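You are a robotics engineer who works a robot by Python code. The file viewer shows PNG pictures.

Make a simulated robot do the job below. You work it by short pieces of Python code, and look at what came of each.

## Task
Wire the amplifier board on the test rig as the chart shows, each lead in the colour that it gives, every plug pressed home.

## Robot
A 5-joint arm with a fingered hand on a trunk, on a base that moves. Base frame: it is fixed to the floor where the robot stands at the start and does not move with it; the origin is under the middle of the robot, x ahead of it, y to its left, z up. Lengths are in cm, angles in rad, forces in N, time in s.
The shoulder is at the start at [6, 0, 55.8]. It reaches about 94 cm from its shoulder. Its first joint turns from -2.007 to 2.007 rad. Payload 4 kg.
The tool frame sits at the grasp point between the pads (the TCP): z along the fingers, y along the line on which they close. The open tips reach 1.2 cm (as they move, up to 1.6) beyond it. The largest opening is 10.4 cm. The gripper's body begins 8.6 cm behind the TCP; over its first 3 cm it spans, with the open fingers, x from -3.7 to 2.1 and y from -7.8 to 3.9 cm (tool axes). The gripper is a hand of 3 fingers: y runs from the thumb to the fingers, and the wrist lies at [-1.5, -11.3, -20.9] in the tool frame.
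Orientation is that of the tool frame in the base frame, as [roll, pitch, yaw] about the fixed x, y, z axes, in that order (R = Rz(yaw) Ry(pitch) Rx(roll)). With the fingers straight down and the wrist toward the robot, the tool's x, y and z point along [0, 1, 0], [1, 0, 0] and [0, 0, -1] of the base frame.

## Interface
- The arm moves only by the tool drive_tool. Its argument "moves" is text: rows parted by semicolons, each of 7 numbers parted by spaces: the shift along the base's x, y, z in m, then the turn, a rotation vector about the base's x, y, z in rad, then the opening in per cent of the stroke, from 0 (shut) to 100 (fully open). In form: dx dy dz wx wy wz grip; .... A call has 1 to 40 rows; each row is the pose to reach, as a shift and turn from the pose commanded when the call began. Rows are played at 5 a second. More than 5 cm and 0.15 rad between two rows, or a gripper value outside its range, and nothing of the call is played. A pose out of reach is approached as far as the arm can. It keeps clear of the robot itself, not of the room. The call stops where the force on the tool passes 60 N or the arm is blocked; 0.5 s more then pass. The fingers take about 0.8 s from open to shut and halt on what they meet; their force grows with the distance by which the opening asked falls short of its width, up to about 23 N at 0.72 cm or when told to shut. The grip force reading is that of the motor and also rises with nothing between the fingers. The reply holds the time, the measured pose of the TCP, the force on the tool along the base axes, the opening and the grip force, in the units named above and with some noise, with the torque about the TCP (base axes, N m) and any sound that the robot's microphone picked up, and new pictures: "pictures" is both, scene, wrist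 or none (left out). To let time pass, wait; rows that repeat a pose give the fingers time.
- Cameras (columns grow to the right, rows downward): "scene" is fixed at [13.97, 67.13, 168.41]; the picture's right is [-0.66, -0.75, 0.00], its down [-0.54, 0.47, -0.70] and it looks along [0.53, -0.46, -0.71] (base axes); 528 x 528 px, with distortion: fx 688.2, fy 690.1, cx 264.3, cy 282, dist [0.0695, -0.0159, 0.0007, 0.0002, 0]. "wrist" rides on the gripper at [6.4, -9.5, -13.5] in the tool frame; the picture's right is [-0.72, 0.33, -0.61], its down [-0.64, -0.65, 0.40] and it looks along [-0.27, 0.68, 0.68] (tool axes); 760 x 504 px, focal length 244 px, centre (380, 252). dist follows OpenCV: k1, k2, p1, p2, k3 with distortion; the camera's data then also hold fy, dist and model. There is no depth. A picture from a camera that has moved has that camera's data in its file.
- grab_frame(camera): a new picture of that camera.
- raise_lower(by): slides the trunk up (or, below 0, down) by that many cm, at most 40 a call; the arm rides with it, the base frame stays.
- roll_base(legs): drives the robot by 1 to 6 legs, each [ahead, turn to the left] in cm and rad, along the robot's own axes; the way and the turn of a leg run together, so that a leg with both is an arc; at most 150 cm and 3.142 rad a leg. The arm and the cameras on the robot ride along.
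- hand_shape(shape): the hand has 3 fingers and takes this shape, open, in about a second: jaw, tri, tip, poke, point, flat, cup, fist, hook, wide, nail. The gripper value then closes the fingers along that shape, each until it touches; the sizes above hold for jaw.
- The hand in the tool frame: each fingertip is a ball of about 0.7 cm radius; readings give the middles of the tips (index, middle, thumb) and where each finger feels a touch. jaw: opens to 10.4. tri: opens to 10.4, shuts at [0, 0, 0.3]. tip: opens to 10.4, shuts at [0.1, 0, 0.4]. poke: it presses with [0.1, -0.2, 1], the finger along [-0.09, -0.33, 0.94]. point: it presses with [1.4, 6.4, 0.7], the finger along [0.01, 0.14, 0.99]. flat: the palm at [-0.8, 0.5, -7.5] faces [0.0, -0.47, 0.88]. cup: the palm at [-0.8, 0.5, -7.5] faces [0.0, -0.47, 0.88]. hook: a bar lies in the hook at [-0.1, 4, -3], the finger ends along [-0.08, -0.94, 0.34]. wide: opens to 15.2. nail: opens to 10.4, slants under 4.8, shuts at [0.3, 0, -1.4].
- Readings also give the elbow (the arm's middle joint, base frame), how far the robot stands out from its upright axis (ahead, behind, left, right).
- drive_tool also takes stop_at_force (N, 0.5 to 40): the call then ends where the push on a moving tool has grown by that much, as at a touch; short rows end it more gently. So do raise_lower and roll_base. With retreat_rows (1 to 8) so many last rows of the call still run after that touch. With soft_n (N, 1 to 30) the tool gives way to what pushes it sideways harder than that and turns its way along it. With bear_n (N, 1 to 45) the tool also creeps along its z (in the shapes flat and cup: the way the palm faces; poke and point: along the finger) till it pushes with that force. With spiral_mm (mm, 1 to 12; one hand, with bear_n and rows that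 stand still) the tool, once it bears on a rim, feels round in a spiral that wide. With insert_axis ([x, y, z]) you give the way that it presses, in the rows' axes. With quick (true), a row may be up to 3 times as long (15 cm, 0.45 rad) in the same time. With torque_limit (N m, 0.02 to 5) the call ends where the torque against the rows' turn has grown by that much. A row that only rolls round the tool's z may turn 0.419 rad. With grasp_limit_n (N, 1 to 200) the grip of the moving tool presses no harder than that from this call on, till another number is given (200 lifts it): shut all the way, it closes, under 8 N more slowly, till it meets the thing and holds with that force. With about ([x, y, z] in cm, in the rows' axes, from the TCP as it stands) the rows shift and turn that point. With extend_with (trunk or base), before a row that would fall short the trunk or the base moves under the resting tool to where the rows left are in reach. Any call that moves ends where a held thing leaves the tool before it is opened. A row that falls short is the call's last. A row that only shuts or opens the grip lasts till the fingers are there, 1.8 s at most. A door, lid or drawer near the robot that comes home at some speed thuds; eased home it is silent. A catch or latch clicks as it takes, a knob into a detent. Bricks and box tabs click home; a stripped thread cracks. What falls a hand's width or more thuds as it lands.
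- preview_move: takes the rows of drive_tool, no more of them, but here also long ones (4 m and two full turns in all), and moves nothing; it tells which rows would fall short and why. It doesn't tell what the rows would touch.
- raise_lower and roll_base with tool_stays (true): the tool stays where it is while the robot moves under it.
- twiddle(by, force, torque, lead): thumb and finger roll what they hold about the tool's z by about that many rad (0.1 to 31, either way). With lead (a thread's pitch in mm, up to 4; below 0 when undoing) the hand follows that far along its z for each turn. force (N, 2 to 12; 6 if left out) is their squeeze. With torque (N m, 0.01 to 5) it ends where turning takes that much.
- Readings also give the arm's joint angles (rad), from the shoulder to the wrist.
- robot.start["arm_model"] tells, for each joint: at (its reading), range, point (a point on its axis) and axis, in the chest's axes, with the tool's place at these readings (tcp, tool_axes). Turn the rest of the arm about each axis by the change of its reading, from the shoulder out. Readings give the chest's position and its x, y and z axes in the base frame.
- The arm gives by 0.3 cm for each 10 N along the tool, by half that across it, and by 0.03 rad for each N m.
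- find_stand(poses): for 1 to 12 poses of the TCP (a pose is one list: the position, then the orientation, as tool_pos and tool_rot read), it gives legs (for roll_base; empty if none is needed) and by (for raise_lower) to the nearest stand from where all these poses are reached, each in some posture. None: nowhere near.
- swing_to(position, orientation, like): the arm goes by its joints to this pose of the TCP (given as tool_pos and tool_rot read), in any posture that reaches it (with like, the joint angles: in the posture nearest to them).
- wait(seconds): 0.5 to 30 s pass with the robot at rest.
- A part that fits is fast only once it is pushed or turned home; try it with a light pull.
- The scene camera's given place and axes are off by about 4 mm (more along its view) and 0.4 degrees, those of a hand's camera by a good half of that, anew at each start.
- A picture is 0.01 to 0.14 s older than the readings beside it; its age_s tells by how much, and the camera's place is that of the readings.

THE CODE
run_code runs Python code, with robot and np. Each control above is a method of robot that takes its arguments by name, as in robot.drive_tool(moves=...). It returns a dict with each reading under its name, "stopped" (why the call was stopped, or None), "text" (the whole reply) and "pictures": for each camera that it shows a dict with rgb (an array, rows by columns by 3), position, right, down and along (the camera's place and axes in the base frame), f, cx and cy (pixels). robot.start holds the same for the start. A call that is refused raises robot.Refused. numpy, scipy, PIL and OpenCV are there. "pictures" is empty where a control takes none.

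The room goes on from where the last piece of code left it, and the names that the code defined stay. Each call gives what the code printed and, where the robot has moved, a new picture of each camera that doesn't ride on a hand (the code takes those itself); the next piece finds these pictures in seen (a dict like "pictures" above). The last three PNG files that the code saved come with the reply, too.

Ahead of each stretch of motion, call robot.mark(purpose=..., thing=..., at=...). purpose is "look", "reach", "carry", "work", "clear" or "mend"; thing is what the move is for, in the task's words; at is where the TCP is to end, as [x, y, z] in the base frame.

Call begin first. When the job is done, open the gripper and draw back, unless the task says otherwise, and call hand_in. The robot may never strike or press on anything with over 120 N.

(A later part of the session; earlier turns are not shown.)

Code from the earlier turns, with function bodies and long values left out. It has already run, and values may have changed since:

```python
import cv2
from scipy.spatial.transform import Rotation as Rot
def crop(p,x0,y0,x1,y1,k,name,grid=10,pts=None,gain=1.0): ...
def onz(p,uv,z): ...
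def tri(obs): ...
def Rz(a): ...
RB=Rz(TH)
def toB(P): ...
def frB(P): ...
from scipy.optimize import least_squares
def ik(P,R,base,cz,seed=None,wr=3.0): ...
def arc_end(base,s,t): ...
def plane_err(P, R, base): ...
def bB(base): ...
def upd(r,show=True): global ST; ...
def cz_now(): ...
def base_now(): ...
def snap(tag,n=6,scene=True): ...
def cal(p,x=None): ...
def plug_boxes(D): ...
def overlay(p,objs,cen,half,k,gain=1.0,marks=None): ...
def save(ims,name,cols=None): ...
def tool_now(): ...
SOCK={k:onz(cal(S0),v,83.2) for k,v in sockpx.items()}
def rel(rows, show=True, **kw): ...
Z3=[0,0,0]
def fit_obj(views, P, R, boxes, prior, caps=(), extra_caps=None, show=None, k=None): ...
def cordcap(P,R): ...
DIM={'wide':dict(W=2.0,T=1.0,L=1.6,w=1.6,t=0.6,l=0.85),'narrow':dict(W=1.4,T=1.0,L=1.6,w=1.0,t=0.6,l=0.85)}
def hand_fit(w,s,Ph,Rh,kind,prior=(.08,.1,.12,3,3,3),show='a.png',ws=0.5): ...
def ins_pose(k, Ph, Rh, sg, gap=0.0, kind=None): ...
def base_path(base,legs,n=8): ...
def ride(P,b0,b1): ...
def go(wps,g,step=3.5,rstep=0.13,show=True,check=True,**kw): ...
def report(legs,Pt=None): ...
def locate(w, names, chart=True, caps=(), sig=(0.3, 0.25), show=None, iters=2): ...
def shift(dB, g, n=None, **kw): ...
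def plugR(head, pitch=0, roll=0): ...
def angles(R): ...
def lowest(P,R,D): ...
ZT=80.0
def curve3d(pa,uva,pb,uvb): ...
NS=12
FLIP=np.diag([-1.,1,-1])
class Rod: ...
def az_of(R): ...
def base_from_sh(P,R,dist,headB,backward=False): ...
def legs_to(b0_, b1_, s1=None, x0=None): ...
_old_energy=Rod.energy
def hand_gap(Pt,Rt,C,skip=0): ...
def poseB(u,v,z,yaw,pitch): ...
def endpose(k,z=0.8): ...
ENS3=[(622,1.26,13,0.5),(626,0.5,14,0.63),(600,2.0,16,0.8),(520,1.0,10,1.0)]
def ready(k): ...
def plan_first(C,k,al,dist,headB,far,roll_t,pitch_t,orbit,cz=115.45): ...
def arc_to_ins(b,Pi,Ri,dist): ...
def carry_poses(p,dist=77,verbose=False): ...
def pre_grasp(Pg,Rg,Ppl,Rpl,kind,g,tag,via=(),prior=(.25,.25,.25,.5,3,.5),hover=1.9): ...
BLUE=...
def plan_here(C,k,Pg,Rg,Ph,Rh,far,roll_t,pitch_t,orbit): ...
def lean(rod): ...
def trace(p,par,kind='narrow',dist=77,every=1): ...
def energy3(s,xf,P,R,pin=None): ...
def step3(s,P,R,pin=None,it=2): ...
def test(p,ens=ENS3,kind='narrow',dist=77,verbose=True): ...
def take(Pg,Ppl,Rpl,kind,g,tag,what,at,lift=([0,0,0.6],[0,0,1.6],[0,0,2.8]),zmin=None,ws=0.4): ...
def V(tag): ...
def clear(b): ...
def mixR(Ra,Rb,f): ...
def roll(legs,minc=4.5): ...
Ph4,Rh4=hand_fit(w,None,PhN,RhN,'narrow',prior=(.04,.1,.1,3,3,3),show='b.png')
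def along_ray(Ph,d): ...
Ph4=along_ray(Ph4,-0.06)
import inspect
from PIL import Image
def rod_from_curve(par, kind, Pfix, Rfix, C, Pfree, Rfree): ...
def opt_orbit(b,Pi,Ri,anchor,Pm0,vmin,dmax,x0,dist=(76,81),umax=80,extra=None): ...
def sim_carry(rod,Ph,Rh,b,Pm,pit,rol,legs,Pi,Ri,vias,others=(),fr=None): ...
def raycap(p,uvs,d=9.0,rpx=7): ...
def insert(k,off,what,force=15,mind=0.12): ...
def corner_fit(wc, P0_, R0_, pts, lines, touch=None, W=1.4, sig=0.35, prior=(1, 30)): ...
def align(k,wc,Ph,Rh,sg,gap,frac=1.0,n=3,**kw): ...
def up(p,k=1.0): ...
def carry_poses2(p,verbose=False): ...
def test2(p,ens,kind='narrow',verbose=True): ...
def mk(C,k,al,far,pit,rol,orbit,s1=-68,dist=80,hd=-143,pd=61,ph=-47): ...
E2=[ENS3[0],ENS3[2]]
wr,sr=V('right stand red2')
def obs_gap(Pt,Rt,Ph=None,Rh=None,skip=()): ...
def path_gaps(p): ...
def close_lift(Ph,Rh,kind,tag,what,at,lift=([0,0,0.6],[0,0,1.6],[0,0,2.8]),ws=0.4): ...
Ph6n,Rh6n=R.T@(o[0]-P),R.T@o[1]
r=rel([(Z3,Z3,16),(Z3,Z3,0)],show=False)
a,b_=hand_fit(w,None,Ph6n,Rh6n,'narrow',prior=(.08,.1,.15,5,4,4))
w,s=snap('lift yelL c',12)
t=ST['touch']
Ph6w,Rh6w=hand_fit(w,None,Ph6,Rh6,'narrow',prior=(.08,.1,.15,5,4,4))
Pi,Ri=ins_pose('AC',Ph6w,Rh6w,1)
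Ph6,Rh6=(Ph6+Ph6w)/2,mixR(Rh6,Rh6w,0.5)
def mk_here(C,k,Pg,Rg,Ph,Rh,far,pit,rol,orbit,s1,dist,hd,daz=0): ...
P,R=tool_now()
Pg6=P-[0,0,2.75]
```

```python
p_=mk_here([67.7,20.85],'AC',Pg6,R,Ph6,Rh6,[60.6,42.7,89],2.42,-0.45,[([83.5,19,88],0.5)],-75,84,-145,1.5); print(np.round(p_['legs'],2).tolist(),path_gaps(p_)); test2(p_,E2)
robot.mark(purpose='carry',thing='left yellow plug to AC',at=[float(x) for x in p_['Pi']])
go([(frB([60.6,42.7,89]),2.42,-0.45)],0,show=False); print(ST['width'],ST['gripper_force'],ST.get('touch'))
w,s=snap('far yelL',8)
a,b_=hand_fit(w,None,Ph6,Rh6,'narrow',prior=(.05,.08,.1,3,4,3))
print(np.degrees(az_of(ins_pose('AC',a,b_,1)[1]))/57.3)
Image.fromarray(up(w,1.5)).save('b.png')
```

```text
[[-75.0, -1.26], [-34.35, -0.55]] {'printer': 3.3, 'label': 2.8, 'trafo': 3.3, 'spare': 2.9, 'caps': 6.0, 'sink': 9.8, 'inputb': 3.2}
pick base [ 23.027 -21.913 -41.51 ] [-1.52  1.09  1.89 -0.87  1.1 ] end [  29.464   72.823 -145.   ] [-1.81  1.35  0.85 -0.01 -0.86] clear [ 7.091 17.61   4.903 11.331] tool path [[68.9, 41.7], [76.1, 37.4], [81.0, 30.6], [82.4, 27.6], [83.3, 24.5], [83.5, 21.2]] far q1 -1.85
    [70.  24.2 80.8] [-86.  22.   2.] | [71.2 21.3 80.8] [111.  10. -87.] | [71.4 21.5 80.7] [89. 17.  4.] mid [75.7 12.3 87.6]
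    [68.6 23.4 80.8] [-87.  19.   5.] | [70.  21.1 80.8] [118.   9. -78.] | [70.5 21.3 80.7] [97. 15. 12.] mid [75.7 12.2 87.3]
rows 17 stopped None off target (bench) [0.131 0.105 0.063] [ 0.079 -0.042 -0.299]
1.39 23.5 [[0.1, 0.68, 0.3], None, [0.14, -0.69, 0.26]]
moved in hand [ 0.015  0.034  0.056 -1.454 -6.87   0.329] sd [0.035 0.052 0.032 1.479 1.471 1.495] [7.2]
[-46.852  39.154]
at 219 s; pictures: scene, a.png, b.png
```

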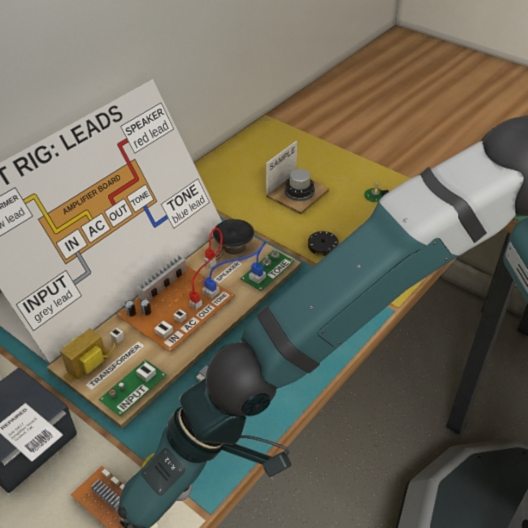

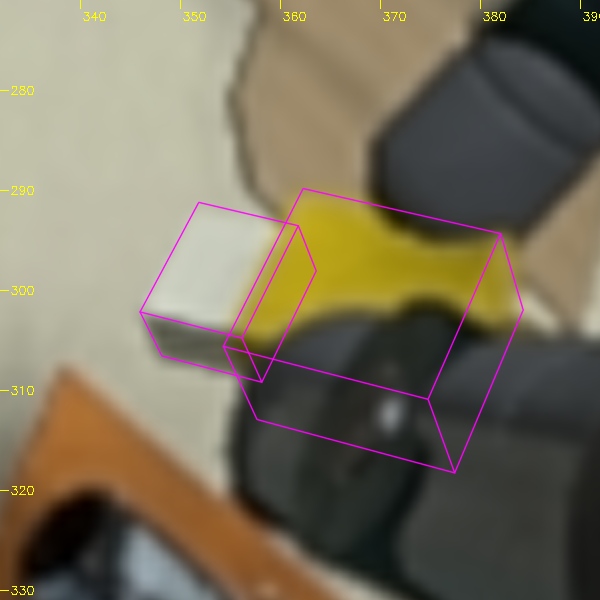

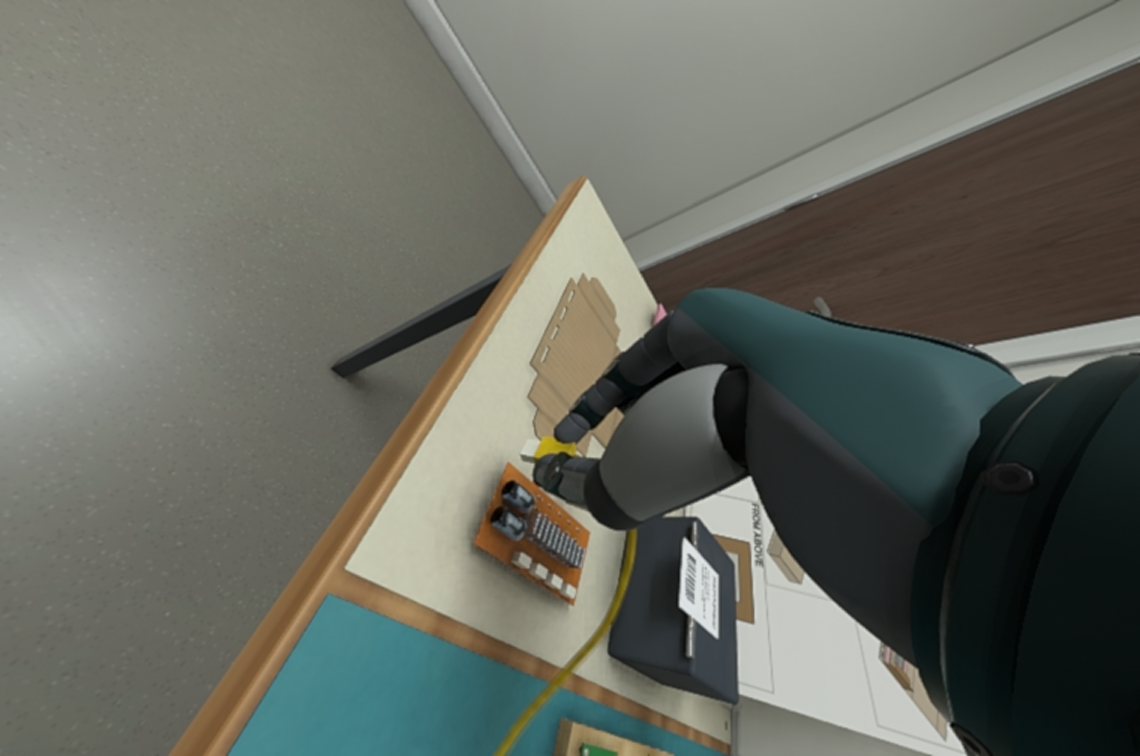

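```python
Ph6f,Rh6f=a,b_
for tg in ['lift redL','far redL','left redL','over OUT','near OUT']:
    ww=V(tg)[0]; a,b_=hand_fit(ww,None,Ph4,Rh4,'narrow',prior=(.08,.1,.15,5,6,5),show=None); print(tg,np.degrees(az_of(ins_pose('AC',a,b_,1)[1]))/57.3)
_=crop(w,210,170,350,260,10,'a.png',gain=1.8)
for uv in [(221.5,246),(229.5,251.5)]: print(toB(onz(cal(w),uv,0)))
```

```text
moved in hand [-0.071  0.035  0.025  0.652  3.753 -2.14 ] sd [0.042 0.054 0.03  0.948 1.185 1.881] [8.4]
lift redL [-42.035  34.297]
moved in hand [-0.052  0.042  0.166 -1.667 -4.704  5.872] sd [0.044 0.065 0.036 0.869 1.479 1.754] [19.9]
far redL [-39.528  39.123]
moved in hand [-0.019 -0.131  0.035 -0.132 -2.639 -5.135] sd [0.049 0.064 0.033 1.128 1.331 2.756] [15.0]
left redL [-48.679  38.409]
moved in hand [ 0.001 -0.01   0.002 -0.202 -0.116 -0.261] sd [0.054 0.067 0.033 1.834 1.878 3.283] [5.1]
over OUT [-42.461  36.599]
moved in hand [ 0.046  0.027 -0.004 -3.48   1.648  2.322] sd [0.052 0.068 0.034 2.051 2.155 3.751] [10.6]
near OUT [-40.767  33.111]
[63.734 80.179  0.   ]
[67.111 80.393  0.   ]
at 219 s; pictures: a.png
```

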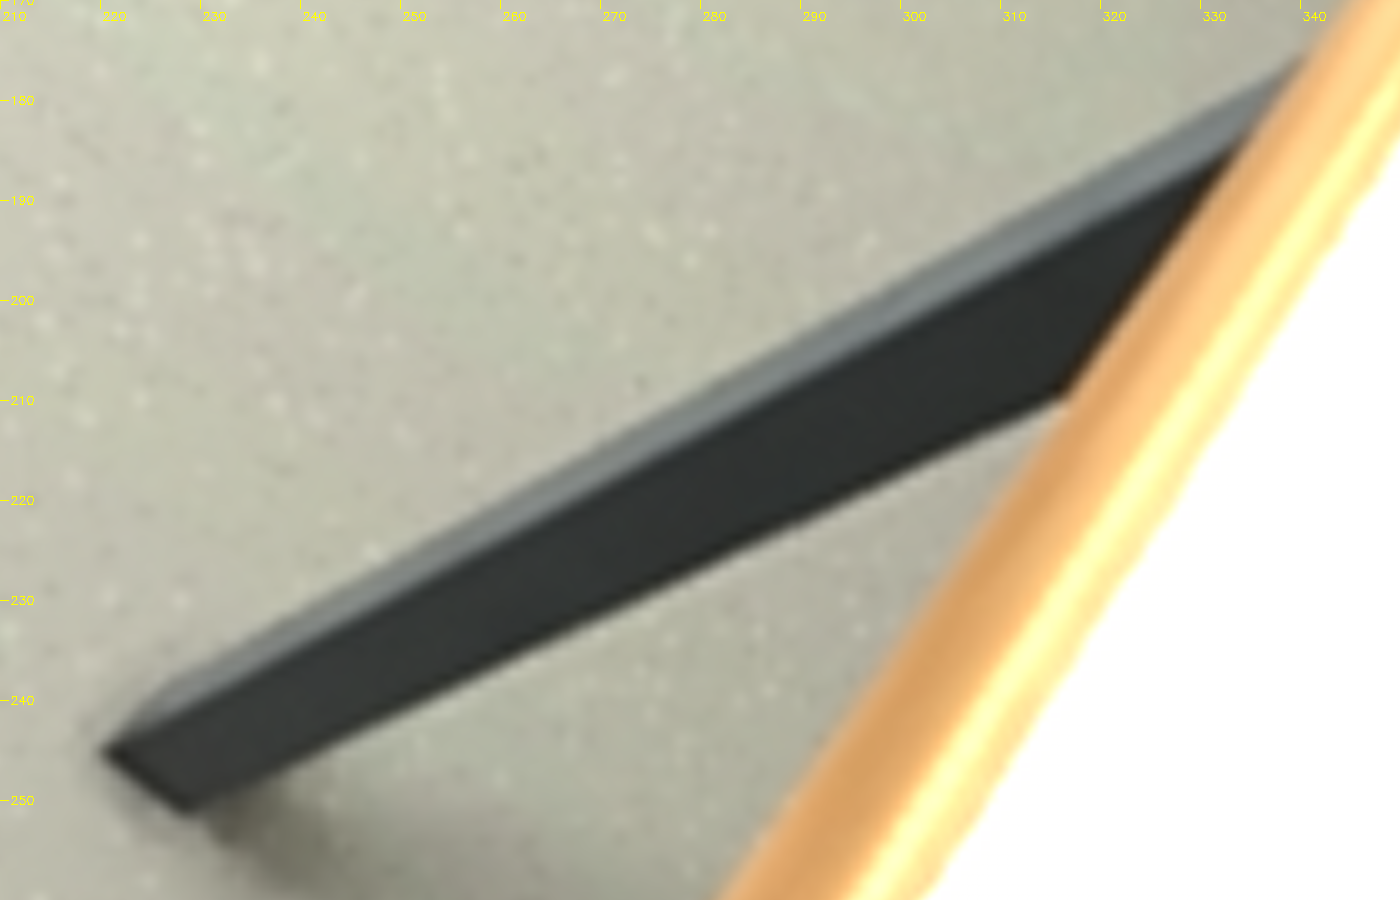

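```python
Pi,Ri=ins_pose('AC',Ph6,Rh6,1)
bb=base_from_sh(Pi,Rz(np.radians(1.0))@Ri,84,-145); legs=legs_to(base_now(),bb,-75,[-1.26,-35,-0.55]); report(legs)
b=base_now(); P,R=tool_now(); gs=[obs_gap(ride(P,b,x),Rz(x[2]-b[2])@R,Ph6,Rh6) for x in base_path(b,legs)]; print({k:round(min(g[k] for g in gs),1) for k in gs[0]})
roll(legs,minc=4.0)
w,s=snap('left yelL',8)
Image.fromarray(up(w,2)).save('a.png')
print(toB(tool_now()[0]), ik(Pi,Ri,base_now(),cz_now()),ST['force'],ST['gripper_force'])
```

```text
legs [[-75.0, -1.261], [-35.06, -0.546]] end [  29.95    73.349 -145.   ] min clear [ 6.606 17.601  4.315 11.333]
tool path [[60.7, 42.8], [67.0, 42.3], [72.9, 40.0], [77.8, 35.9], [81.1, 30.4], [82.3, 28.4], [83.2, 26.2], [83.8, 24.0], [84.1, 21.6]]
{'printer': 3.1, 'label': 2.6, 'trafo': 3.1, 'spare': 3.6, 'caps': 6.0, 'sink': 10.0, 'inputb': 3.2}
None base [  30.296   72.898 -145.227] planned [  29.95    73.349 -145.   ] 1.45 [[0.22, 0.73, 0.26], None, [-0.04, -0.71, 0.28]] []
[84.212 20.683 89.213] (array([-1.807,  1.326,  0.898, -0.036, -0.86 ]), np.float64(1.3048991575036662e-05), array([ 0.436, -0.272,  0.677])) [0.5, 0.2, 0.0] 23.2
at 227 s; pictures: scene, a.png
```

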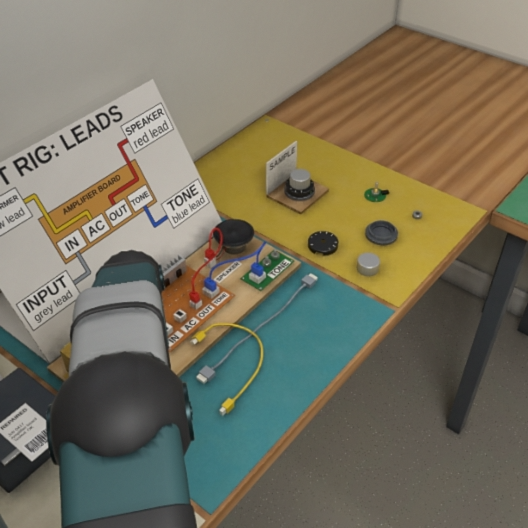

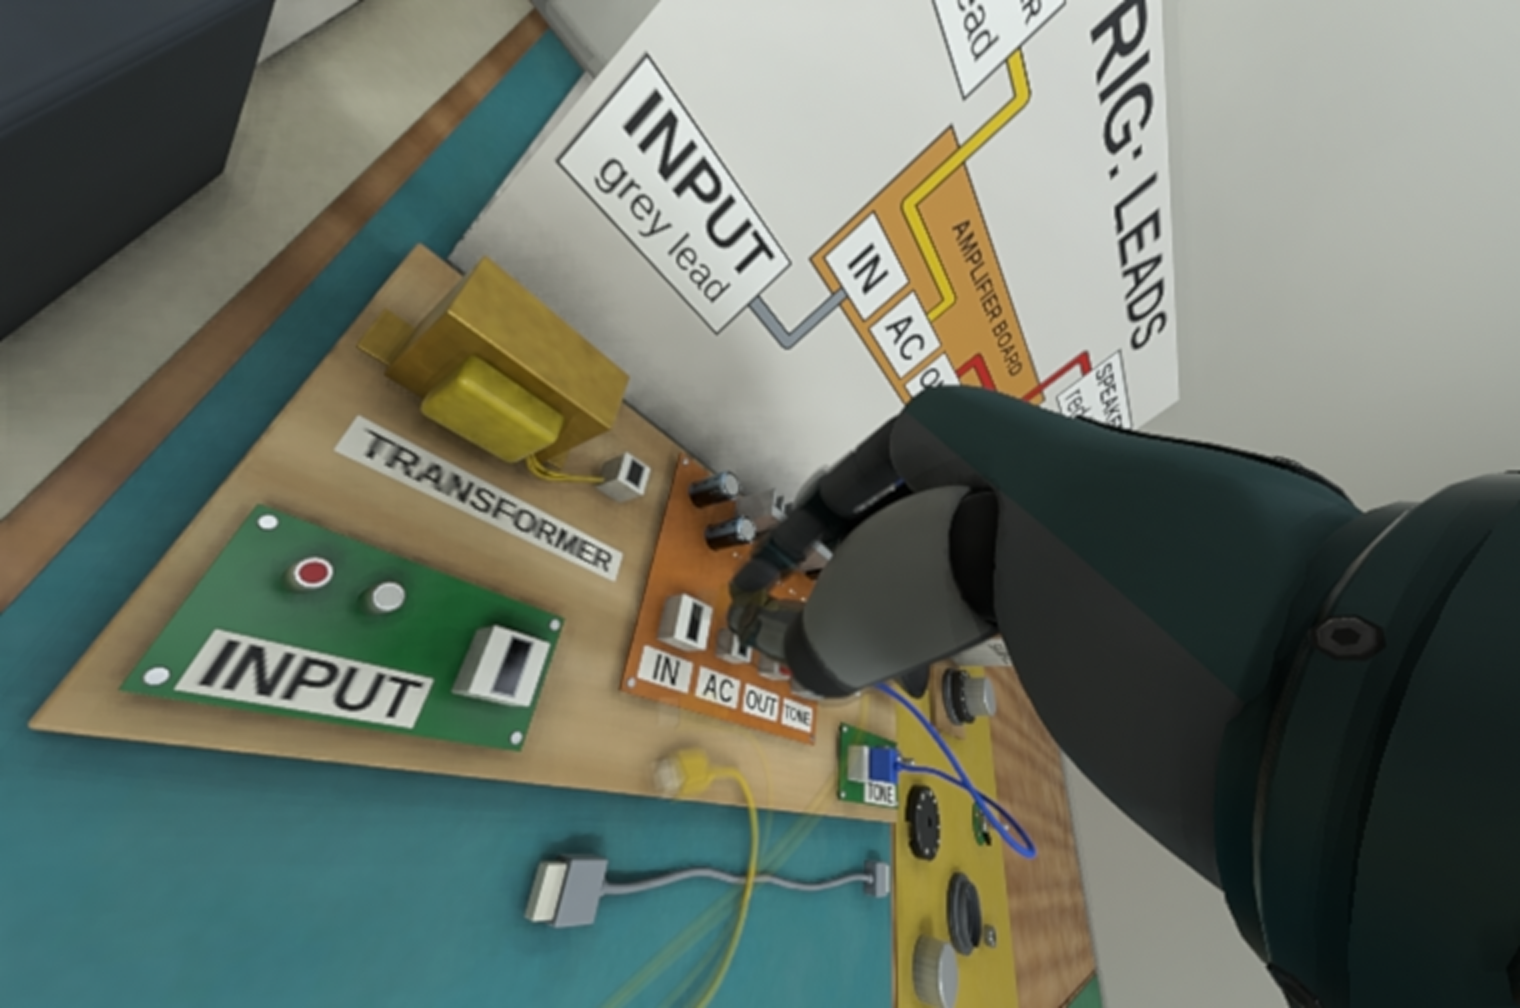

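```python
print(ST['text'])
w,s=snap('yel slipped',10)
Image.fromarray(up(w,2)).save('a.png')
_=crop(s,150,270,330,450,6,'b.png')
```

```text
t: 225.6
tool_pos: [79.53, 34.63, 89.21]
tool_rot: [3.116, 0.289, 1.397]
force: [0.5, 0.2, 0.0]
torque: [0.01, -0.01, 0.01]
width: 1.45
gripper_force: 23.2
shape: tip
fingertips: [[0.29, 0.99, 0.33], [-0.82, -0.18, -5.95], [-0.03, -1.21, 0.28]]
touch: [[0.22, 0.73, 0.26], -, [-0.04, -0.71, 0.28]]
joint angles: [-1.845, 1.133, 0.0, 1.044, 0.0, 0.244, -0.447]
elbow: [41.57, 56.58, 126.59]
trunk travel left (down, up): [-66.8, 32.2]
robot x, y, heading: [17.7, 77.33, -2.361]
stands out: [28.6, 28.6, 76.8, 32.6]
chest position: [17.58, 76.96, 115.42]
chest axes: [[-0.7136, -0.7006, -0.0001], [0.7006, -0.7136, -0.0003], [0.0002, -0.0003, 1.0]]
cut short: leg 1
at 227 s; pictures: a.png, b.png
```

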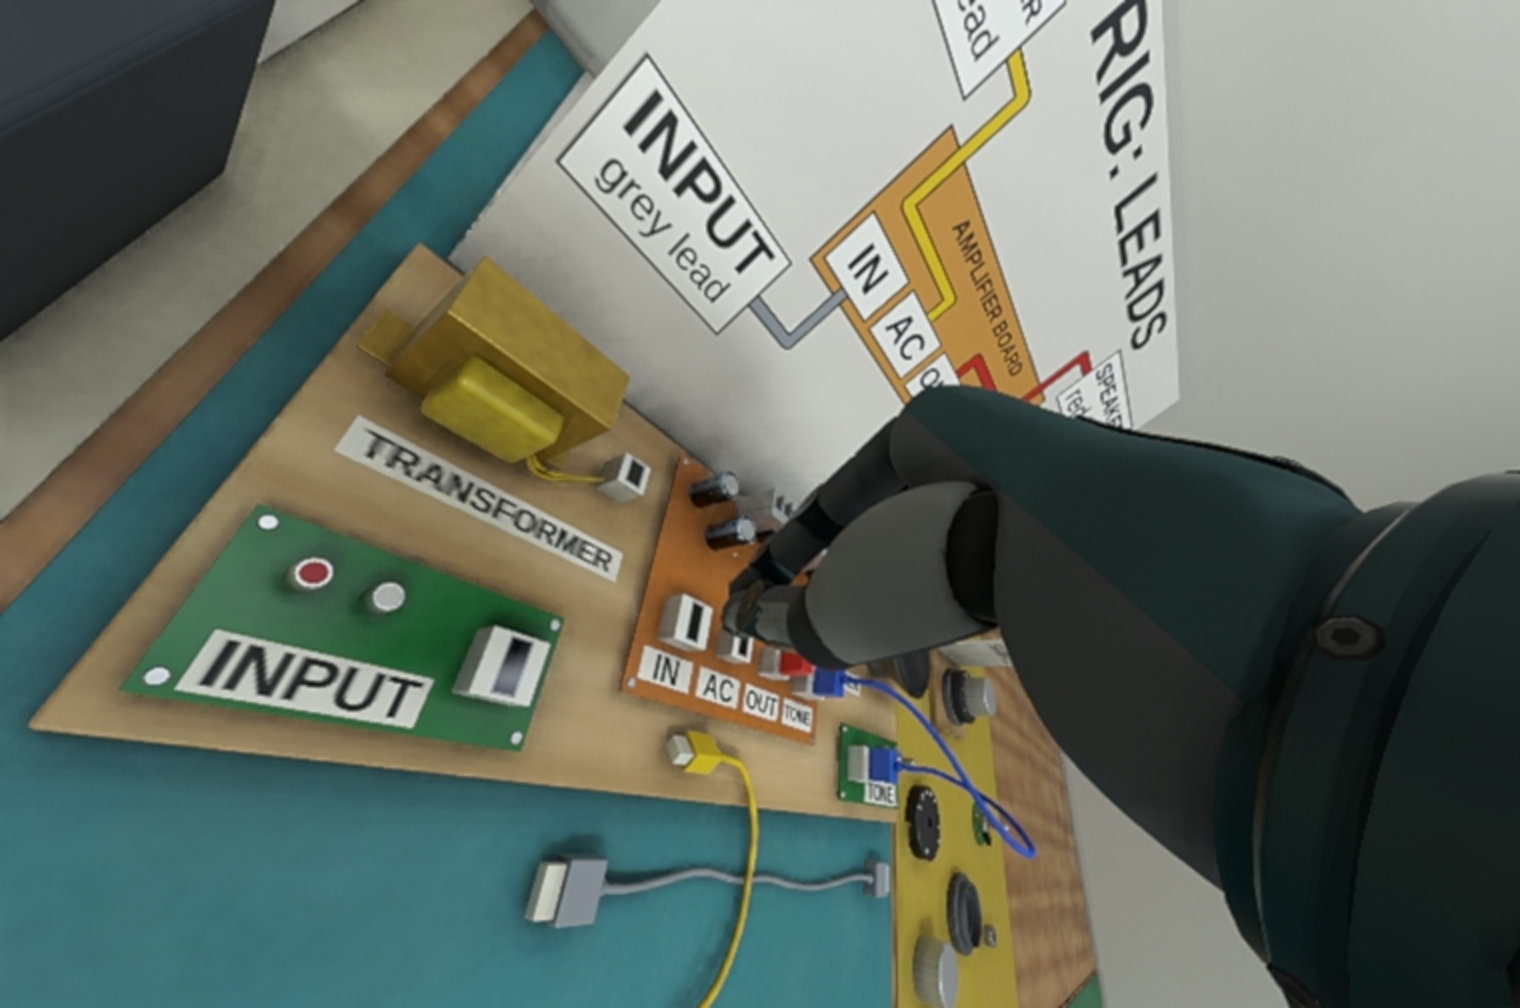

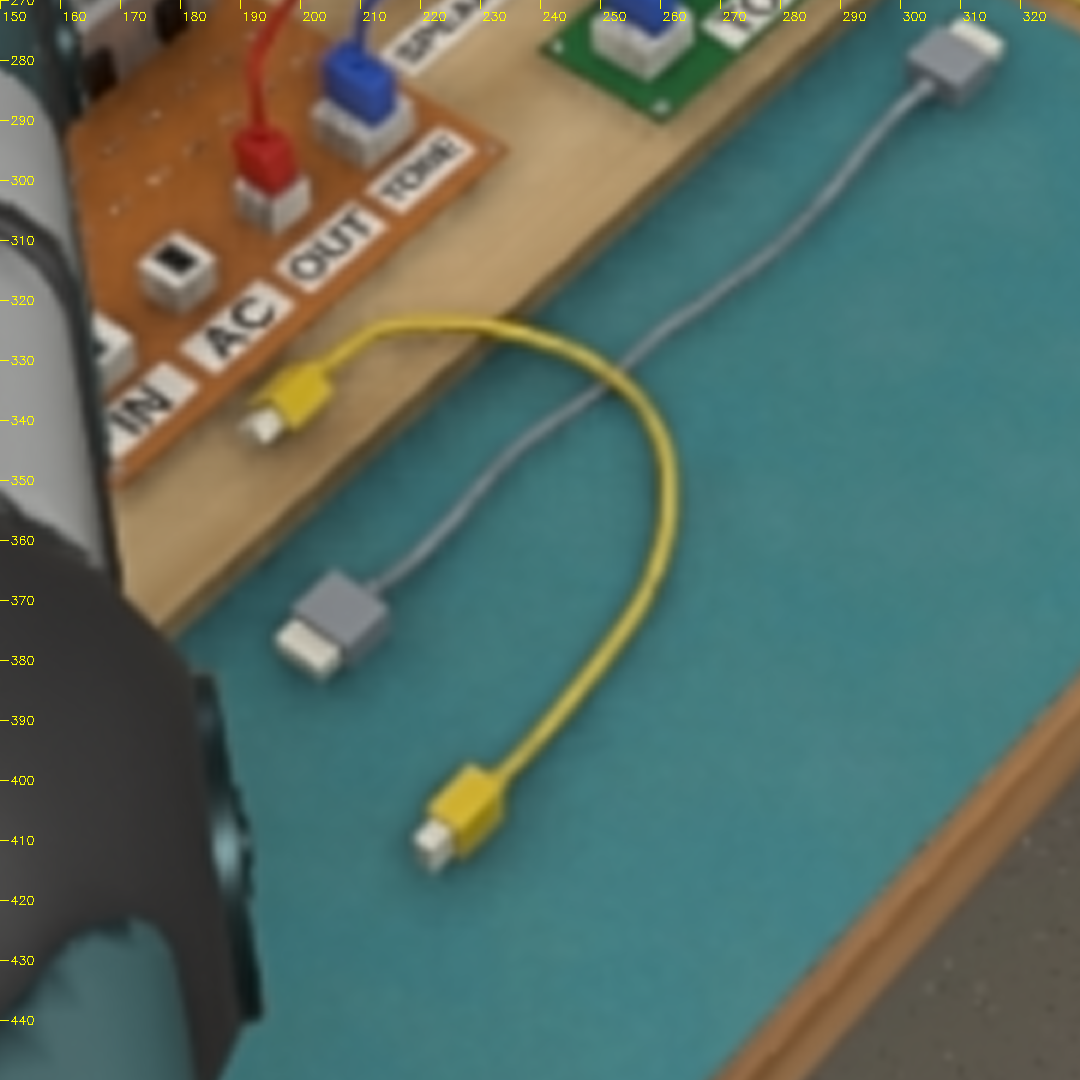

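```python
wcs,_=locate(w,['INPUT','TRANS','IN'])
t=tri([(wcs,(351,376)),(cal(s),(198.7,336.3))]); print(toB(t[0]),t[1])
D=DIM['narrow']; outA=[]
for roll_ in (0,30,60,90,-30,-60):
    R0_=plugR(np.radians(88),0,np.radians(roll_))
    o=fit_obj([(wcs,1),(cal(s),1)],t[0],R0_,plug_boxes(D),(.3,.3,.3,12,12,15),extra_caps=cordcap,k=450)
    print('A',roll_,toB(o[0]),angles(o[1]).round(1),round(lowest(o[0],o[1],D),2),o[4]); outA.append((sum(o[4]),o))
oA=min(outA,key=lambda x:x[0])[1]; save(oA[5],'a.png')
outB=[]
for roll_ in (0,45,90,-45):
  for pt in (0,15):
    R0_=plugR(np.radians(98),np.radians(pt),np.radians(roll_)); P0_=onz(cal(s),(227.7,405),ZT-lowest(np.zeros(3),R0_,D))
    o=fit_obj([(cal(s),1)],P0_,R0_,plug_boxes(D),(.2,.2,.2,10,10,15),extra_caps=cordcap,k=450)
    print('B',roll_,pt,toB(o[0]),angles(o[1]).round(1),round(lowest(o[0],o[1],D),2),o[4]); outB.append((sum(o[4]),o))
oB=min(outB,key=lambda x:x[0])[1]; save(oB[5]+[overlay(cal(s),[],oB[0],16,14)],'b.png')
```

```text
view shift (bench) [ 0.13  -0.039 -0.105] turn [ 0.097  0.012 -0.03 ] res {'s_INPUT': [0.2, -0.1], 's_TRANS': [0.1, -0.1], 's_IN': [-0.1, 0.3], 'c_red': [-0.0, 0.2], 'c_amp': [0.0, -0.1], 'c_IN': [-0.0, 0.0], 'c_AC': [0.1, 0.1], 'c_inp': [-0.3, -0.0], 'c_grey': [-0.0, -0.1]}
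[79.717 14.491 82.283] [array([-1. ,  0.5]), array([-0. , -0.6])]
A 0 [79.767 14.586 82.134] [92.6  1.4 47.1] 81.26 [9.6, 10.8]
A 30 [79.766 14.583 82.137] [92.6  1.5 47.8] 81.26 [9.6, 10.6]
A 60 [79.767 14.572 82.123] [92.6  1.5 47. ] 81.25 [9.6, 10.3]
A 90 [79.732 14.654 82.58 ] [ 92.5   4.8 123. ] 81.66 [17.3, 14.9]
A -30 [79.747 14.642 82.499] [ 92.5   2.6 -52.3] 81.6 [17.4, 15.3]
A -60 [79.736 14.664 82.553] [ 92.4   2.9 -54.8] 81.65 [17.2, 15.2]
B 0 0 [68.129 20.447 80.191] [88.   6.8 13.3] 79.45 [13.2]
B 0 15 [68.005 20.614 80.434] [90.7  1.5 15.6] 79.74 [13.2]
B 45 0 [67.788 20.764 80.858] [87.4  6.3 15.8] 80.1 [13.1]
B 45 15 [67.666 20.907 81.1  ] [88.4  4.  17.6] 80.36 [13.3]
B 90 0 [67.98  20.786 80.617] [88.3  3.6 87.1] 79.84 [10.0]
B 90 15 [67.867 20.896 80.862] [88.6  3.9 86.8] 80.08 [9.9]
B -45 0 [67.9   20.852 80.849] [ 98.  -0. -45.] 80.0 [21.1]
B -45 15 [67.843 21.    81.014] [105.6  -4.2 -44.8] 80.11 [20.7]
at 227 s; pictures: a.png, b.png
```

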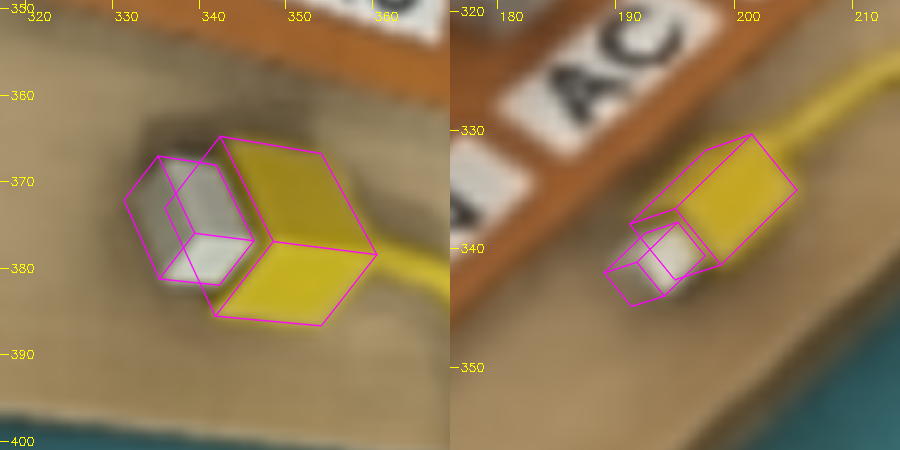

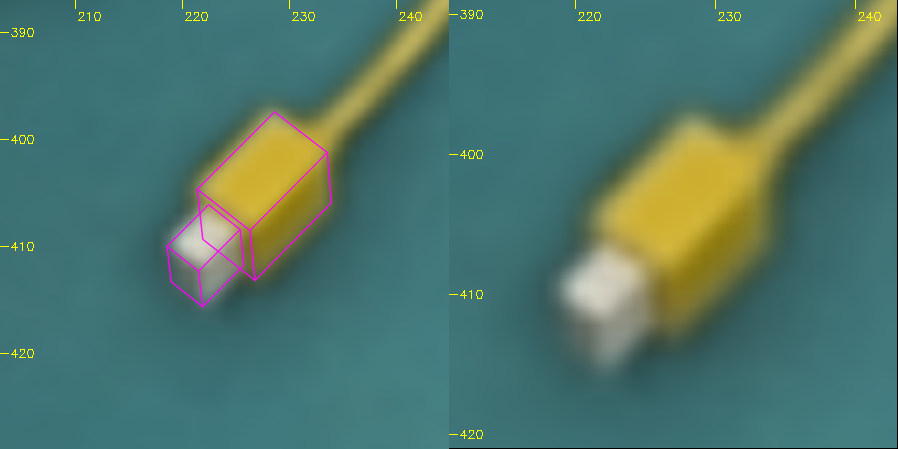

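```python
PA,RA=oA[0],oA[1]
RBp=plugR(np.radians(88.5),np.radians(1),np.radians(88)); PBp=frB([67.93,20.83,80.72])
print([ (j['at'],j['range']) for j in robot.start['arm_model']['joints']] if 'joints' in robot.start['arm_model'] else robot.start['arm_model'])
def toolT(lam,ch=1):
    # tool at insertion for a pinch on the broad faces, hand leaning to the front by lam
    z=frB([np.sin(lam),0,-np.cos(lam)]); y=frB([0,ch,0]); return np.array([np.cross(y,z),y,z]).T
for k in ('AC','TRANS'):
  for lam in (35,40,45,50,55,60):
    Ri_=toolT(np.radians(lam)); Pi_=SOCK[k]+[0,0,1.0]-Ri_[:,2]*0.27+frB([-0.25,0,0]); best=[]
    for dist in range(46,88,2):
        for hd in range(-70,-9,5):
            bb=base_from_sh(Pi_,Ri_,dist,hd); c=clear(bb).min()
            if c>1.5: best.append((c,dist,hd,bb))
    best.sort(key=lambda x:-x[0]); txt=[]
    for rng in ((46,66),(68,88)):
        for c,dist,hd,bb in [x for x in best if rng[0]<=x[1]<=rng[1]][:25]:
            q,e,er=ik(Pi_,Ri_,bb,115.45)
            if e<0.01 and np.abs(er).max()<0.3 and abs(q[0])<1.93: txt.append('c=%.1f d=%d %s q=%s'%(c,dist,bB(bb).round(1),q.round(2))); break
    g=obs_gap(Pi_,Ri_); print(k,lam,'az %.1f'%(az_of(Ri_)[0]),txt,'trafo %.1f caps %.1f'%(g['trafo'],g['caps']))
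```

```text
{'at': [-1.24582, -0.30997, 0.0, 0.76184, 0.0, 1.0472, 0.09338], 'range': [[-1.95477, 1.95477], [-0.31416, 2.70526], [0.0, 0.0], [0.03491, 2.56563], [0.0, 0.0], [-2.00713, 2.00713], [-3.00197, 3.00197]], 'point': [[6.0, 0.0, -9.99], [6.0, 0.0, 0.01], [5.01, -2.95, 9.7], [3.83, -6.45, 33.47], [4.34, -4.94, 45.31], [7.7, 5.04, 67.0], [9.93, 11.65, 67.51]], 'axis': [[0.0, 0.0001, -1.0], [-0.9476, 0.3193, 0.0], [0.0, 0.0, 0.0], [-0.9476, 0.3193, 0.0], [0.0, 0.0, 0.0], [-0.9476, 0.3193, 0.0], [0.3185, 0.9452, 0.0719]], 'slides': [False, False, False, False, False, False, False], 'tcp': [13.54, 28.1, 65.33], 'tool_axes': [[-0.9457, 0.3116, 0.093], [0.244, 0.4909, 0.8363], [0.2149, 0.8136, -0.5402]]}
AC 35 az 52.7 ['c=4.2 d=48 [ 50.4 -19.  -30. ] q=[-1.44  0.76  2.37 -0.84 -0.86]'] trafo 10.0 caps 4.4
AC 40 az 49.5 ['c=6.2 d=48 [ 48.1 -17.3 -30. ] q=[-1.39  0.79  2.38 -0.94 -0.95]'] trafo 10.1 caps 4.4
AC 45 az 46.8 ['c=7.8 d=48 [ 46.1 -15.8 -30. ] q=[-1.34  0.83  2.39 -1.05 -1.03]'] trafo 10.2 caps 4.4
AC 50 az 44.5 ['c=9.3 d=48 [ 44.5 -14.5 -30. ] q=[-1.3   0.87  2.39 -1.15 -1.1 ]', 'c=3.5 d=86 [ 19.6 -38.9 -60. ] q=[-1.82  1.47  0.68 -0.04 -1.1 ]'] trafo 10.3 caps 4.4
AC 55 az 42.6 ['c=10.7 d=48 [ 43.2 -13.3 -30. ] q=[-1.27  0.92  2.39 -1.26 -1.17]', 'c=6.4 d=86 [ 17.4 -36.8 -60. ] q=[-1.79  1.47  0.72 -0.15 -1.17]'] trafo 10.5 caps 4.4
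AC 60 az 41.0 ['c=11.9 d=48 [ 42.1 -12.3 -30. ] q=[-1.24  0.98  2.38 -1.37 -1.24]', 'c=8.7 d=86 [ 15.6 -35.1 -60. ] q=[-1.76  1.48  0.75 -0.25 -1.24]'] trafo 10.6 caps 4.4
TRANS 35 az 52.7 ['c=6.1 d=50 [ 53.7 -13.2 -10. ] q=[-1.09  0.76  2.31 -0.79 -0.86]'] trafo 0.2 caps 1.3
TRANS 40 az 49.5 ['c=8.5 d=50 [ 51.3 -11.5 -10. ] q=[-1.04  0.8   2.32 -0.89 -0.95]', 'c=3.2 d=68 [ 42.5 -21.  -60. ] q=[-1.91  0.98  1.7  -0.45 -0.95]'] trafo 0.1 caps 1.3
TRANS 45 az 46.8 ['c=10.0 d=58 [ 44.5 -13.8 -30. ] q=[-1.34  0.88  2.08 -0.79 -1.03]', 'c=6.0 d=68 [ 39.9 -18.9 -60. ] q=[-1.86  1.    1.72 -0.54 -1.03]'] trafo -0.0 caps 1.3
TRANS 50 az 44.5 ['c=11.9 d=58 [ 42.6 -12.2 -30. ] q=[-1.3   0.91  2.09 -0.89 -1.1 ]', 'c=8.5 d=68 [ 38.1 -16.7 -65. ] q=[-1.91  1.02  1.73 -0.64 -1.1 ]'] trafo 0.0 caps 1.3
TRANS 55 az 42.6 ['c=13.6 d=58 [ 41.  -10.7 -30. ] q=[-1.27  0.95  2.09 -0.99 -1.17]', 'c=10.6 d=68 [ 36.3 -15.1 -65. ] q=[-1.88  1.04  1.74 -0.74 -1.17]'] trafo 0.2 caps 1.3
TRANS 60 az 41.0 ['c=15.0 d=58 [ 39.8  -9.6 -30. ] q=[-1.24  0.99  2.09 -1.09 -1.24]', 'c=12.5 d=68 [ 34.9 -13.7 -65. ] q=[-1.85  1.07  1.74 -0.84 -1.24]'] trafo 0.2 caps 1.3
at 227 s; pictures: none, as the robot has not moved
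```

```python
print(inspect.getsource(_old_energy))
uvs=[(204.5,331),(211,325.5),(220,323.5),(232,324),(243,327),(253,333),(259.5,342),(261.5,353),(259,366),(253,377),(245,387),(238,395),(233,400.5)]
uvw=[(358,378),(368,382),(374,390),(377,405),(377,425),(374,445),(369,468),(361,490),(352,504)]
cv=curve3d(cal(s),uvs[:8],wcs,uvw)
for c in cv: print(c[0].round(1),round(c[1],2))
```

```text
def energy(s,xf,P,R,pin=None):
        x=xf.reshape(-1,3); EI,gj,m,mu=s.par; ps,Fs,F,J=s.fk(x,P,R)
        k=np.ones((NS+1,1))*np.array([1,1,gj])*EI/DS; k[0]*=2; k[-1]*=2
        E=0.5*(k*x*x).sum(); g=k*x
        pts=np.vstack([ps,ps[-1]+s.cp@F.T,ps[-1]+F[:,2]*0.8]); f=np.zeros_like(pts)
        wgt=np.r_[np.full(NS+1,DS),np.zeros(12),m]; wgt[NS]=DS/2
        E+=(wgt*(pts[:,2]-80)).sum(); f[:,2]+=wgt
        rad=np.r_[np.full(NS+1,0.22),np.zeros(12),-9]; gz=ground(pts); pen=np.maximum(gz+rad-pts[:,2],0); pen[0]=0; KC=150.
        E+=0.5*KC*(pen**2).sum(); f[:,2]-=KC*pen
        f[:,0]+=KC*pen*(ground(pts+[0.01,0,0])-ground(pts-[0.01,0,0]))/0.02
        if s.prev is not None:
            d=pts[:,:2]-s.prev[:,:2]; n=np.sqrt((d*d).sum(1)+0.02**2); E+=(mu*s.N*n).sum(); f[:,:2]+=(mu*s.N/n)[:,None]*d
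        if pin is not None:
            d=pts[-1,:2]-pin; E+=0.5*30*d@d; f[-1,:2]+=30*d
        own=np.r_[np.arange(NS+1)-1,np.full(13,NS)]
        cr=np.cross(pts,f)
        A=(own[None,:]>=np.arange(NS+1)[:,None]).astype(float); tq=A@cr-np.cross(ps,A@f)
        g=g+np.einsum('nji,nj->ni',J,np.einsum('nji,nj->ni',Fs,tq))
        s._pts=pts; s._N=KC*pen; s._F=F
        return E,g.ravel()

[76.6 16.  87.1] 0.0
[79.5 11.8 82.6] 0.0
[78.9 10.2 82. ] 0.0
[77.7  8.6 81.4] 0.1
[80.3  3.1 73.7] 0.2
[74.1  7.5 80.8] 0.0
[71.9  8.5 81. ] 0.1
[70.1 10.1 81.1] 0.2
at 227 s; pictures: none, as the robot has not moved
```

```python
zs=[82.2,82.2,82,81.4,81.0,80.8,80.6,80.5,80.4,80.4,80.4,80.6,80.7]
YC=np.array([toB(onz(cal(s),uv,z)) for uv,z in zip(uvs,zs)]); print(YC.round(1).tolist())
def rod_free(par,kind,Pfix,Rfix,C,Pfree,Rfree,extra_tw=0):
    from scipy.interpolate import CubicSpline
    rod=Rod(par,kind); C=np.array(C); t=np.r_[0,np.cumsum(np.linalg.norm(np.diff(C,axis=0),axis=1))]; f=CubicSpline(t,C); pts=f(np.linspace(0,t[-1],NS+1))
    F=Rfix@FLIP; x=[]
    for d in list(np.diff(pts,axis=0))+[Rfree[:,2]]:
        d=F.T@d/np.linalg.norm(d); ax=np.cross([0,0,1],d); a=np.arctan2(np.linalg.norm(ax),d[2]); rv=ax/max(np.linalg.norm(ax),1e-9)*a; x.append(rv); F=F@Rot.from_rotvec(rv).as_matrix()
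    M=F.T@Rfree; tw=np.arctan2(M[1,0],M[0,0]); tw=(tw+np.pi/2)%np.pi-np.pi/2+extra_tw
    Fs=[Rfix@FLIP]
    for rv in x: Fs.append(Fs[-1]@Rot.from_rotvec(rv).as_matrix())
    Fs=[F_@Rz(tw*i/(NS+1)) for i,F_ in enumerate(Fs)]
    rod.x=np.array([Rot.from_matrix(a.T@b_).as_rotvec() for a,b_ in zip(Fs,Fs[1:])])
    Rf=Rfree if np.trace(Fs[-1].T@Rfree)>0 else Rfree@Rz(np.pi)
    rod.step(Pfix,Rfix,pin=(Pfree,Rf),it=3)
    for i in range(3): rod.step(Pfix,Rfix)
    rod.tw=np.degrees(tw); rod.len=t[-1]; return rod
def lerp_poses(keys,n=6):
    out=[]
    for (Pa,Ra),(Pb,Rb) in zip(keys,keys[1:]):
        rv=Rot.from_matrix(Rb@Ra.T).as_rotvec()
        out+=[(np.array(Pa)+(np.array(Pb)-np.array(Pa))*t,Rot.from_rotvec(rv*t).as_matrix()@Ra) for t in np.arange(1,n+1)/n]
    return out
Aedge=RB.T@plugR(np.radians(92),0,np.radians(90)); print(Aedge.round(2))
Rdown=np.array([[1,0,0],[0,1,0],[0,0,1.]]); Rdown=np.array([np.cross([0,1,0],[0,0,-1]),[0,1,0],[0,0,-1]],float).T; print(Rdown)
Rmid=Rot.from_rotvec(Rot.from_matrix(Rdown@Aedge.T).as_rotvec()*0.25).as_matrix()@Aedge
print(np.degrees(Rot.from_matrix(Rdown@Aedge.T).as_rotvec()))
for par in ENS3:
    rod=rod_free(par,'narrow',toB(PA),RB.T@RA,YC,toB(PBp),RB.T@RBp); f=rod.free(); txt='tw %.0f len %.1f start %s %s'%(rod.tw,rod.len,f[0].round(1),f[1].round())
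    keys=[(toB(PA),RB.T@RA),([80.2,14.6,82.0],Aedge),([80.5,15,86],Rmid),([85.07,13.37,86.2],Rdown),([85.07,13.37,83.8],Rdown)]
    for a,b_ in zip(keys,keys[1:]):
        rod.run(lerp_poses([a,b_])); f=rod.free(); txt+=' | %s %s'%(f[0].round(1),f[1].round())
    print(txt,'mid',rod.prev[[3,6,9]].round(1).tolist())
```

```text
[[79.7, 13.1, 82.2], [79.7, 11.6, 82.2], [78.9, 10.2, 82.0], [77.7, 8.7, 81.4], [76.1, 7.7, 81.0], [74.1, 7.6, 80.8], [72.1, 8.2, 80.6], [70.4, 9.7, 80.5], [69.1, 12.0, 80.4], [68.5, 14.2, 80.4], [68.2, 16.5, 80.4], [68.0, 18.4, 80.6], [67.9, 19.7, 80.7]]
[[-0.    1.   -0.03]
 [-0.    0.03  1.  ]
 [ 1.    0.    0.  ]]
[[-1.  0.  0.]
 [ 0.  1.  0.]
 [ 0.  0. -1.]]
[-67.807 -70.216  67.807]
tw -27 len 23.9 start [63.6 18.7 80.7] [115.  -4. -84.] | [63.3 18.5 80.7] [117.  -4. -98.] | [63.4 17.  80.8] [ 136.   -6. -126.] | [67. 14. 81.] [139.  29.  10.] | [66.9 13.8 80.8] [134.  21.   7.] mid [[81.9, 11.4, 89.0], [76.5, 9.3, 87.7], [71.6, 9.9, 84.0]]
tw -27 len 23.9 start [66.4 20.5 80.7] [ 99.  -3. -90.] | [66.2 20.4 80.7] [100.  -4. -96.] | [64.9 19.6 80.5] [ 128.   -4. -176.] | [68.1 17.6 81. ] [123.  29.   3.] | [68.  17.4 80.8] [117.  19.   3.] mid [[81.7, 11.9, 89.0], [76.0, 10.7, 87.7], [71.5, 12.4, 84.0]]
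tw -27 len 23.9 start [67.9 20.8 80.7] [ 89.  -4. -83.] | [67.5 20.7 80.7] [  92.   -4. -102.] | [66.6 20.4 80.7] [ 117.   -6. -147.] | [68.7 20.7 81. ] [115.  25.  31.] | [68.6 20.6 81. ] [110.  20.  32.] mid [[81.5, 12.6, 89.0], [75.6, 12.6, 87.7], [71.4, 15.1, 84.1]]
tw -27 len 23.9 start [67.9 20.8 80.7] [ 89.  -4. -88.] | [67.6 20.7 80.7] [ 91.  -5. -99.] | [66.4 20.4 80.7] [ 117.   -6. -160.] | [68.6 20.5 80.8] [116.  19.   9.] | [68.5 20.4 80.7] [111.  13.   8.] mid [[81.3, 12.2, 88.7], [75.6, 12.0, 86.8], [71.4, 14.6, 83.1]]
at 227 s; pictures: none, as the robot has not moved
```

```python
a=crop(w,295,325,425,400,8,None,gain=1.3); b_=crop(sr,155,285,245,360,5,None,gain=1.3)
b_=cv2.copyMakeBorder(b_,0,a.shape[0]-b_.shape[0],0,0,cv2.BORDER_CONSTANT)
Image.fromarray(np.hstack([a,b_])).save('a.png')
for a_,c_ in (((309.5,345),(167.8,351.5)),((407,371.5),(235,295))):
    t=tri([(wcs,a_),(cal(sr),c_)]); print(toB(t[0]),np.round(t[1],1).tolist())
for uv in ((309.5,345),(350,356),(407,371.5)): print([toB(onz(wcs,uv,z)).round(2) for z in (81.5,81.7)])
```

```text
[81.372 19.882 82.189] [[-0.3, 0.1], [0.0, -0.2]]
[81.59   3.433 81.633] [[-0.4, 0.3], [-0.1, -0.4]]
[array([81.5 , 19.33, 81.5 ]), array([81.46, 19.48, 81.7 ])]
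[array([81.55, 14.14, 81.5 ]), array([81.52, 14.35, 81.7 ])]
[array([81.67,  3.12, 81.5 ]), array([81.63,  3.44, 81.7 ])]
at 227 s; pictures: a.png
```

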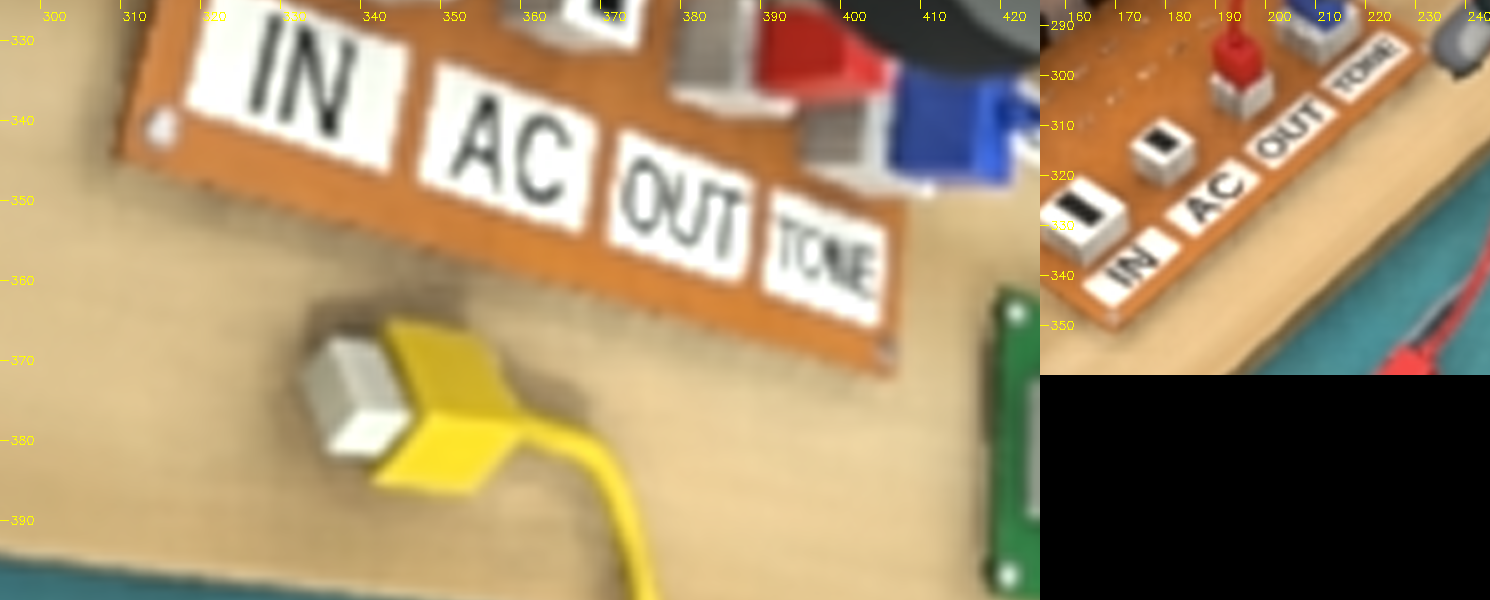

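```python
def toolPick(head,al,tilt=0):
    d=frB([np.cos(head),np.sin(head),0]); y0=np.cross(d,[0,0,1.]); up_=np.array([0,0,1.])
    y=np.cos(tilt)*y0+np.sin(tilt)*up_; n=np.cross(y,d)   # n: upward normal of the pinch plane
    z=-np.cos(al)*n+np.sin(al)*d; return np.array([np.cross(y,z),y,z]).T
al=np.radians(46)
RgA=toolPick(np.radians(92.6),al,np.radians(8)); print(np.array([toB(c) for c in RgA.T]).round(2),az_of(RgA))
PgA=frB([79.55,14.58-0.3,82.45])
for nm,t_ in (('index21',(0.05,1.66,0.43)),('thumb21',(0.13,-1.65,0.28)),('nail i',(-0.46,1.8,1.24)),('nail t',(-0.53,-1.8,1.1)),('index shut',(0.15,0.95,0.3)),('thumb shut',(0.05,-1.0,0.2))): print(nm,toB(PgA+RgA@np.array(t_)).round(2))
Ri_=toolT(np.pi/2-al); Pi_=SOCK['AC']+[0,0,1.0]-Ri_[:,2]*0.27+frB([-0.35,0,0])
for hd in (-25,-35,-45):
  for dist in (46,50):
    bb=base_from_sh(PgA,RgA,dist,hd); q=ik(PgA,RgA,bb,115.45)
    sft=least_squares(lambda x:[plane_err(Pi_,Ri_,arc_end(bb,x[0],0))],[5.]).x[0]; be=arc_end(bb,sft,0)
    print(hd,dist,bB(bb).round(1),clear(bb).round(1),q[0].round(2),round(q[1],3),'| drive %.1f'%sft,bB(be).round(1),clear(be).round(1),ik(Pi_,Ri_,be,115.45)[0].round(2))
print(hand_gap(PgA,RgA,BLUE),hand_gap(Pi_,Ri_,BLUE))
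```

```text
[[-0.13  0.69  0.71]
 [ 0.99  0.04  0.14]
 [ 0.06  0.72 -0.69]] (np.float64(43.08158248679136), np.float64(27.753003187812762))
index21 [81.21 14.7  82.42]
thumb21 [77.92 14.5  82.12]
nail i [81.47 14.94 81.52]
nail t [77.91 14.63 81.07]
index shut [80.49 14.64 82.48]
thumb shut [78.57 14.41 82.21]
-25 46 [ 43.4 -17.  -25. ] [12.8 19.3 65.1  7. ] [-1.19  1.04  2.37 -1.36  0.94] 0.0 | drive 1.8 [ 45.  -17.8 -25. ] [11.1 18.5 65.5  6. ] [-1.26  0.82  2.34 -0.98 -1.01]
-25 50 [ 40.4 -19.8 -25. ] [15.7 16.6 68.5  4.9] [-1.19  1.03  2.27 -1.24  0.94] 0.0 | drive 2.1 [ 42.4 -20.7 -25. ] [13.8 15.7 68.9  3.6] [-1.26  0.84  2.22 -0.88 -1.01]
-35 46 [ 43.9 -16.1 -35. ] [ 9.9 22.  63.9  7.8] [-1.36  1.04  2.37 -1.36  0.94] 0.0 | drive 1.8 [ 45.3 -17.1 -35. ] [ 8.4 21.  64.7  6.6] [-1.44  0.82  2.33 -0.97 -1.01]
-35 50 [ 41.  -18.9 -35. ] [12.8 19.3 67.1  5.7] [-1.36  1.03  2.27 -1.24  0.94] 0.0 | drive 2.1 [ 42.6 -20.  -35. ] [11.1 18.1 67.9  4.2] [-1.44  0.84  2.21 -0.87 -1.01]
-45 46 [ 44.6 -15.3 -45. ] [ 6.9 24.9 64.4  8.5] [-1.54  1.04  2.37 -1.36  0.94] 0.0 | drive 1.7 [ 45.8 -16.6 -45. ] [ 5.7 23.7 65.6  7.1] [-1.61  0.83  2.32 -0.96 -1.01]
-45 50 [ 41.6 -18.1 -45. ] [ 9.8 22.2 67.4  6.3] [-1.54  1.03  2.27 -1.24  0.94] 0.0 | drive 2.0 [ 43.1 -19.5 -45. ] [ 8.4 20.8 68.7  4.6] [-1.61  0.85  2.2  -0.86 -1.01]
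(np.float64(1.4), 7) (np.float64(1.9), 8)
at 227 s; pictures: none, as the robot has not moved
```

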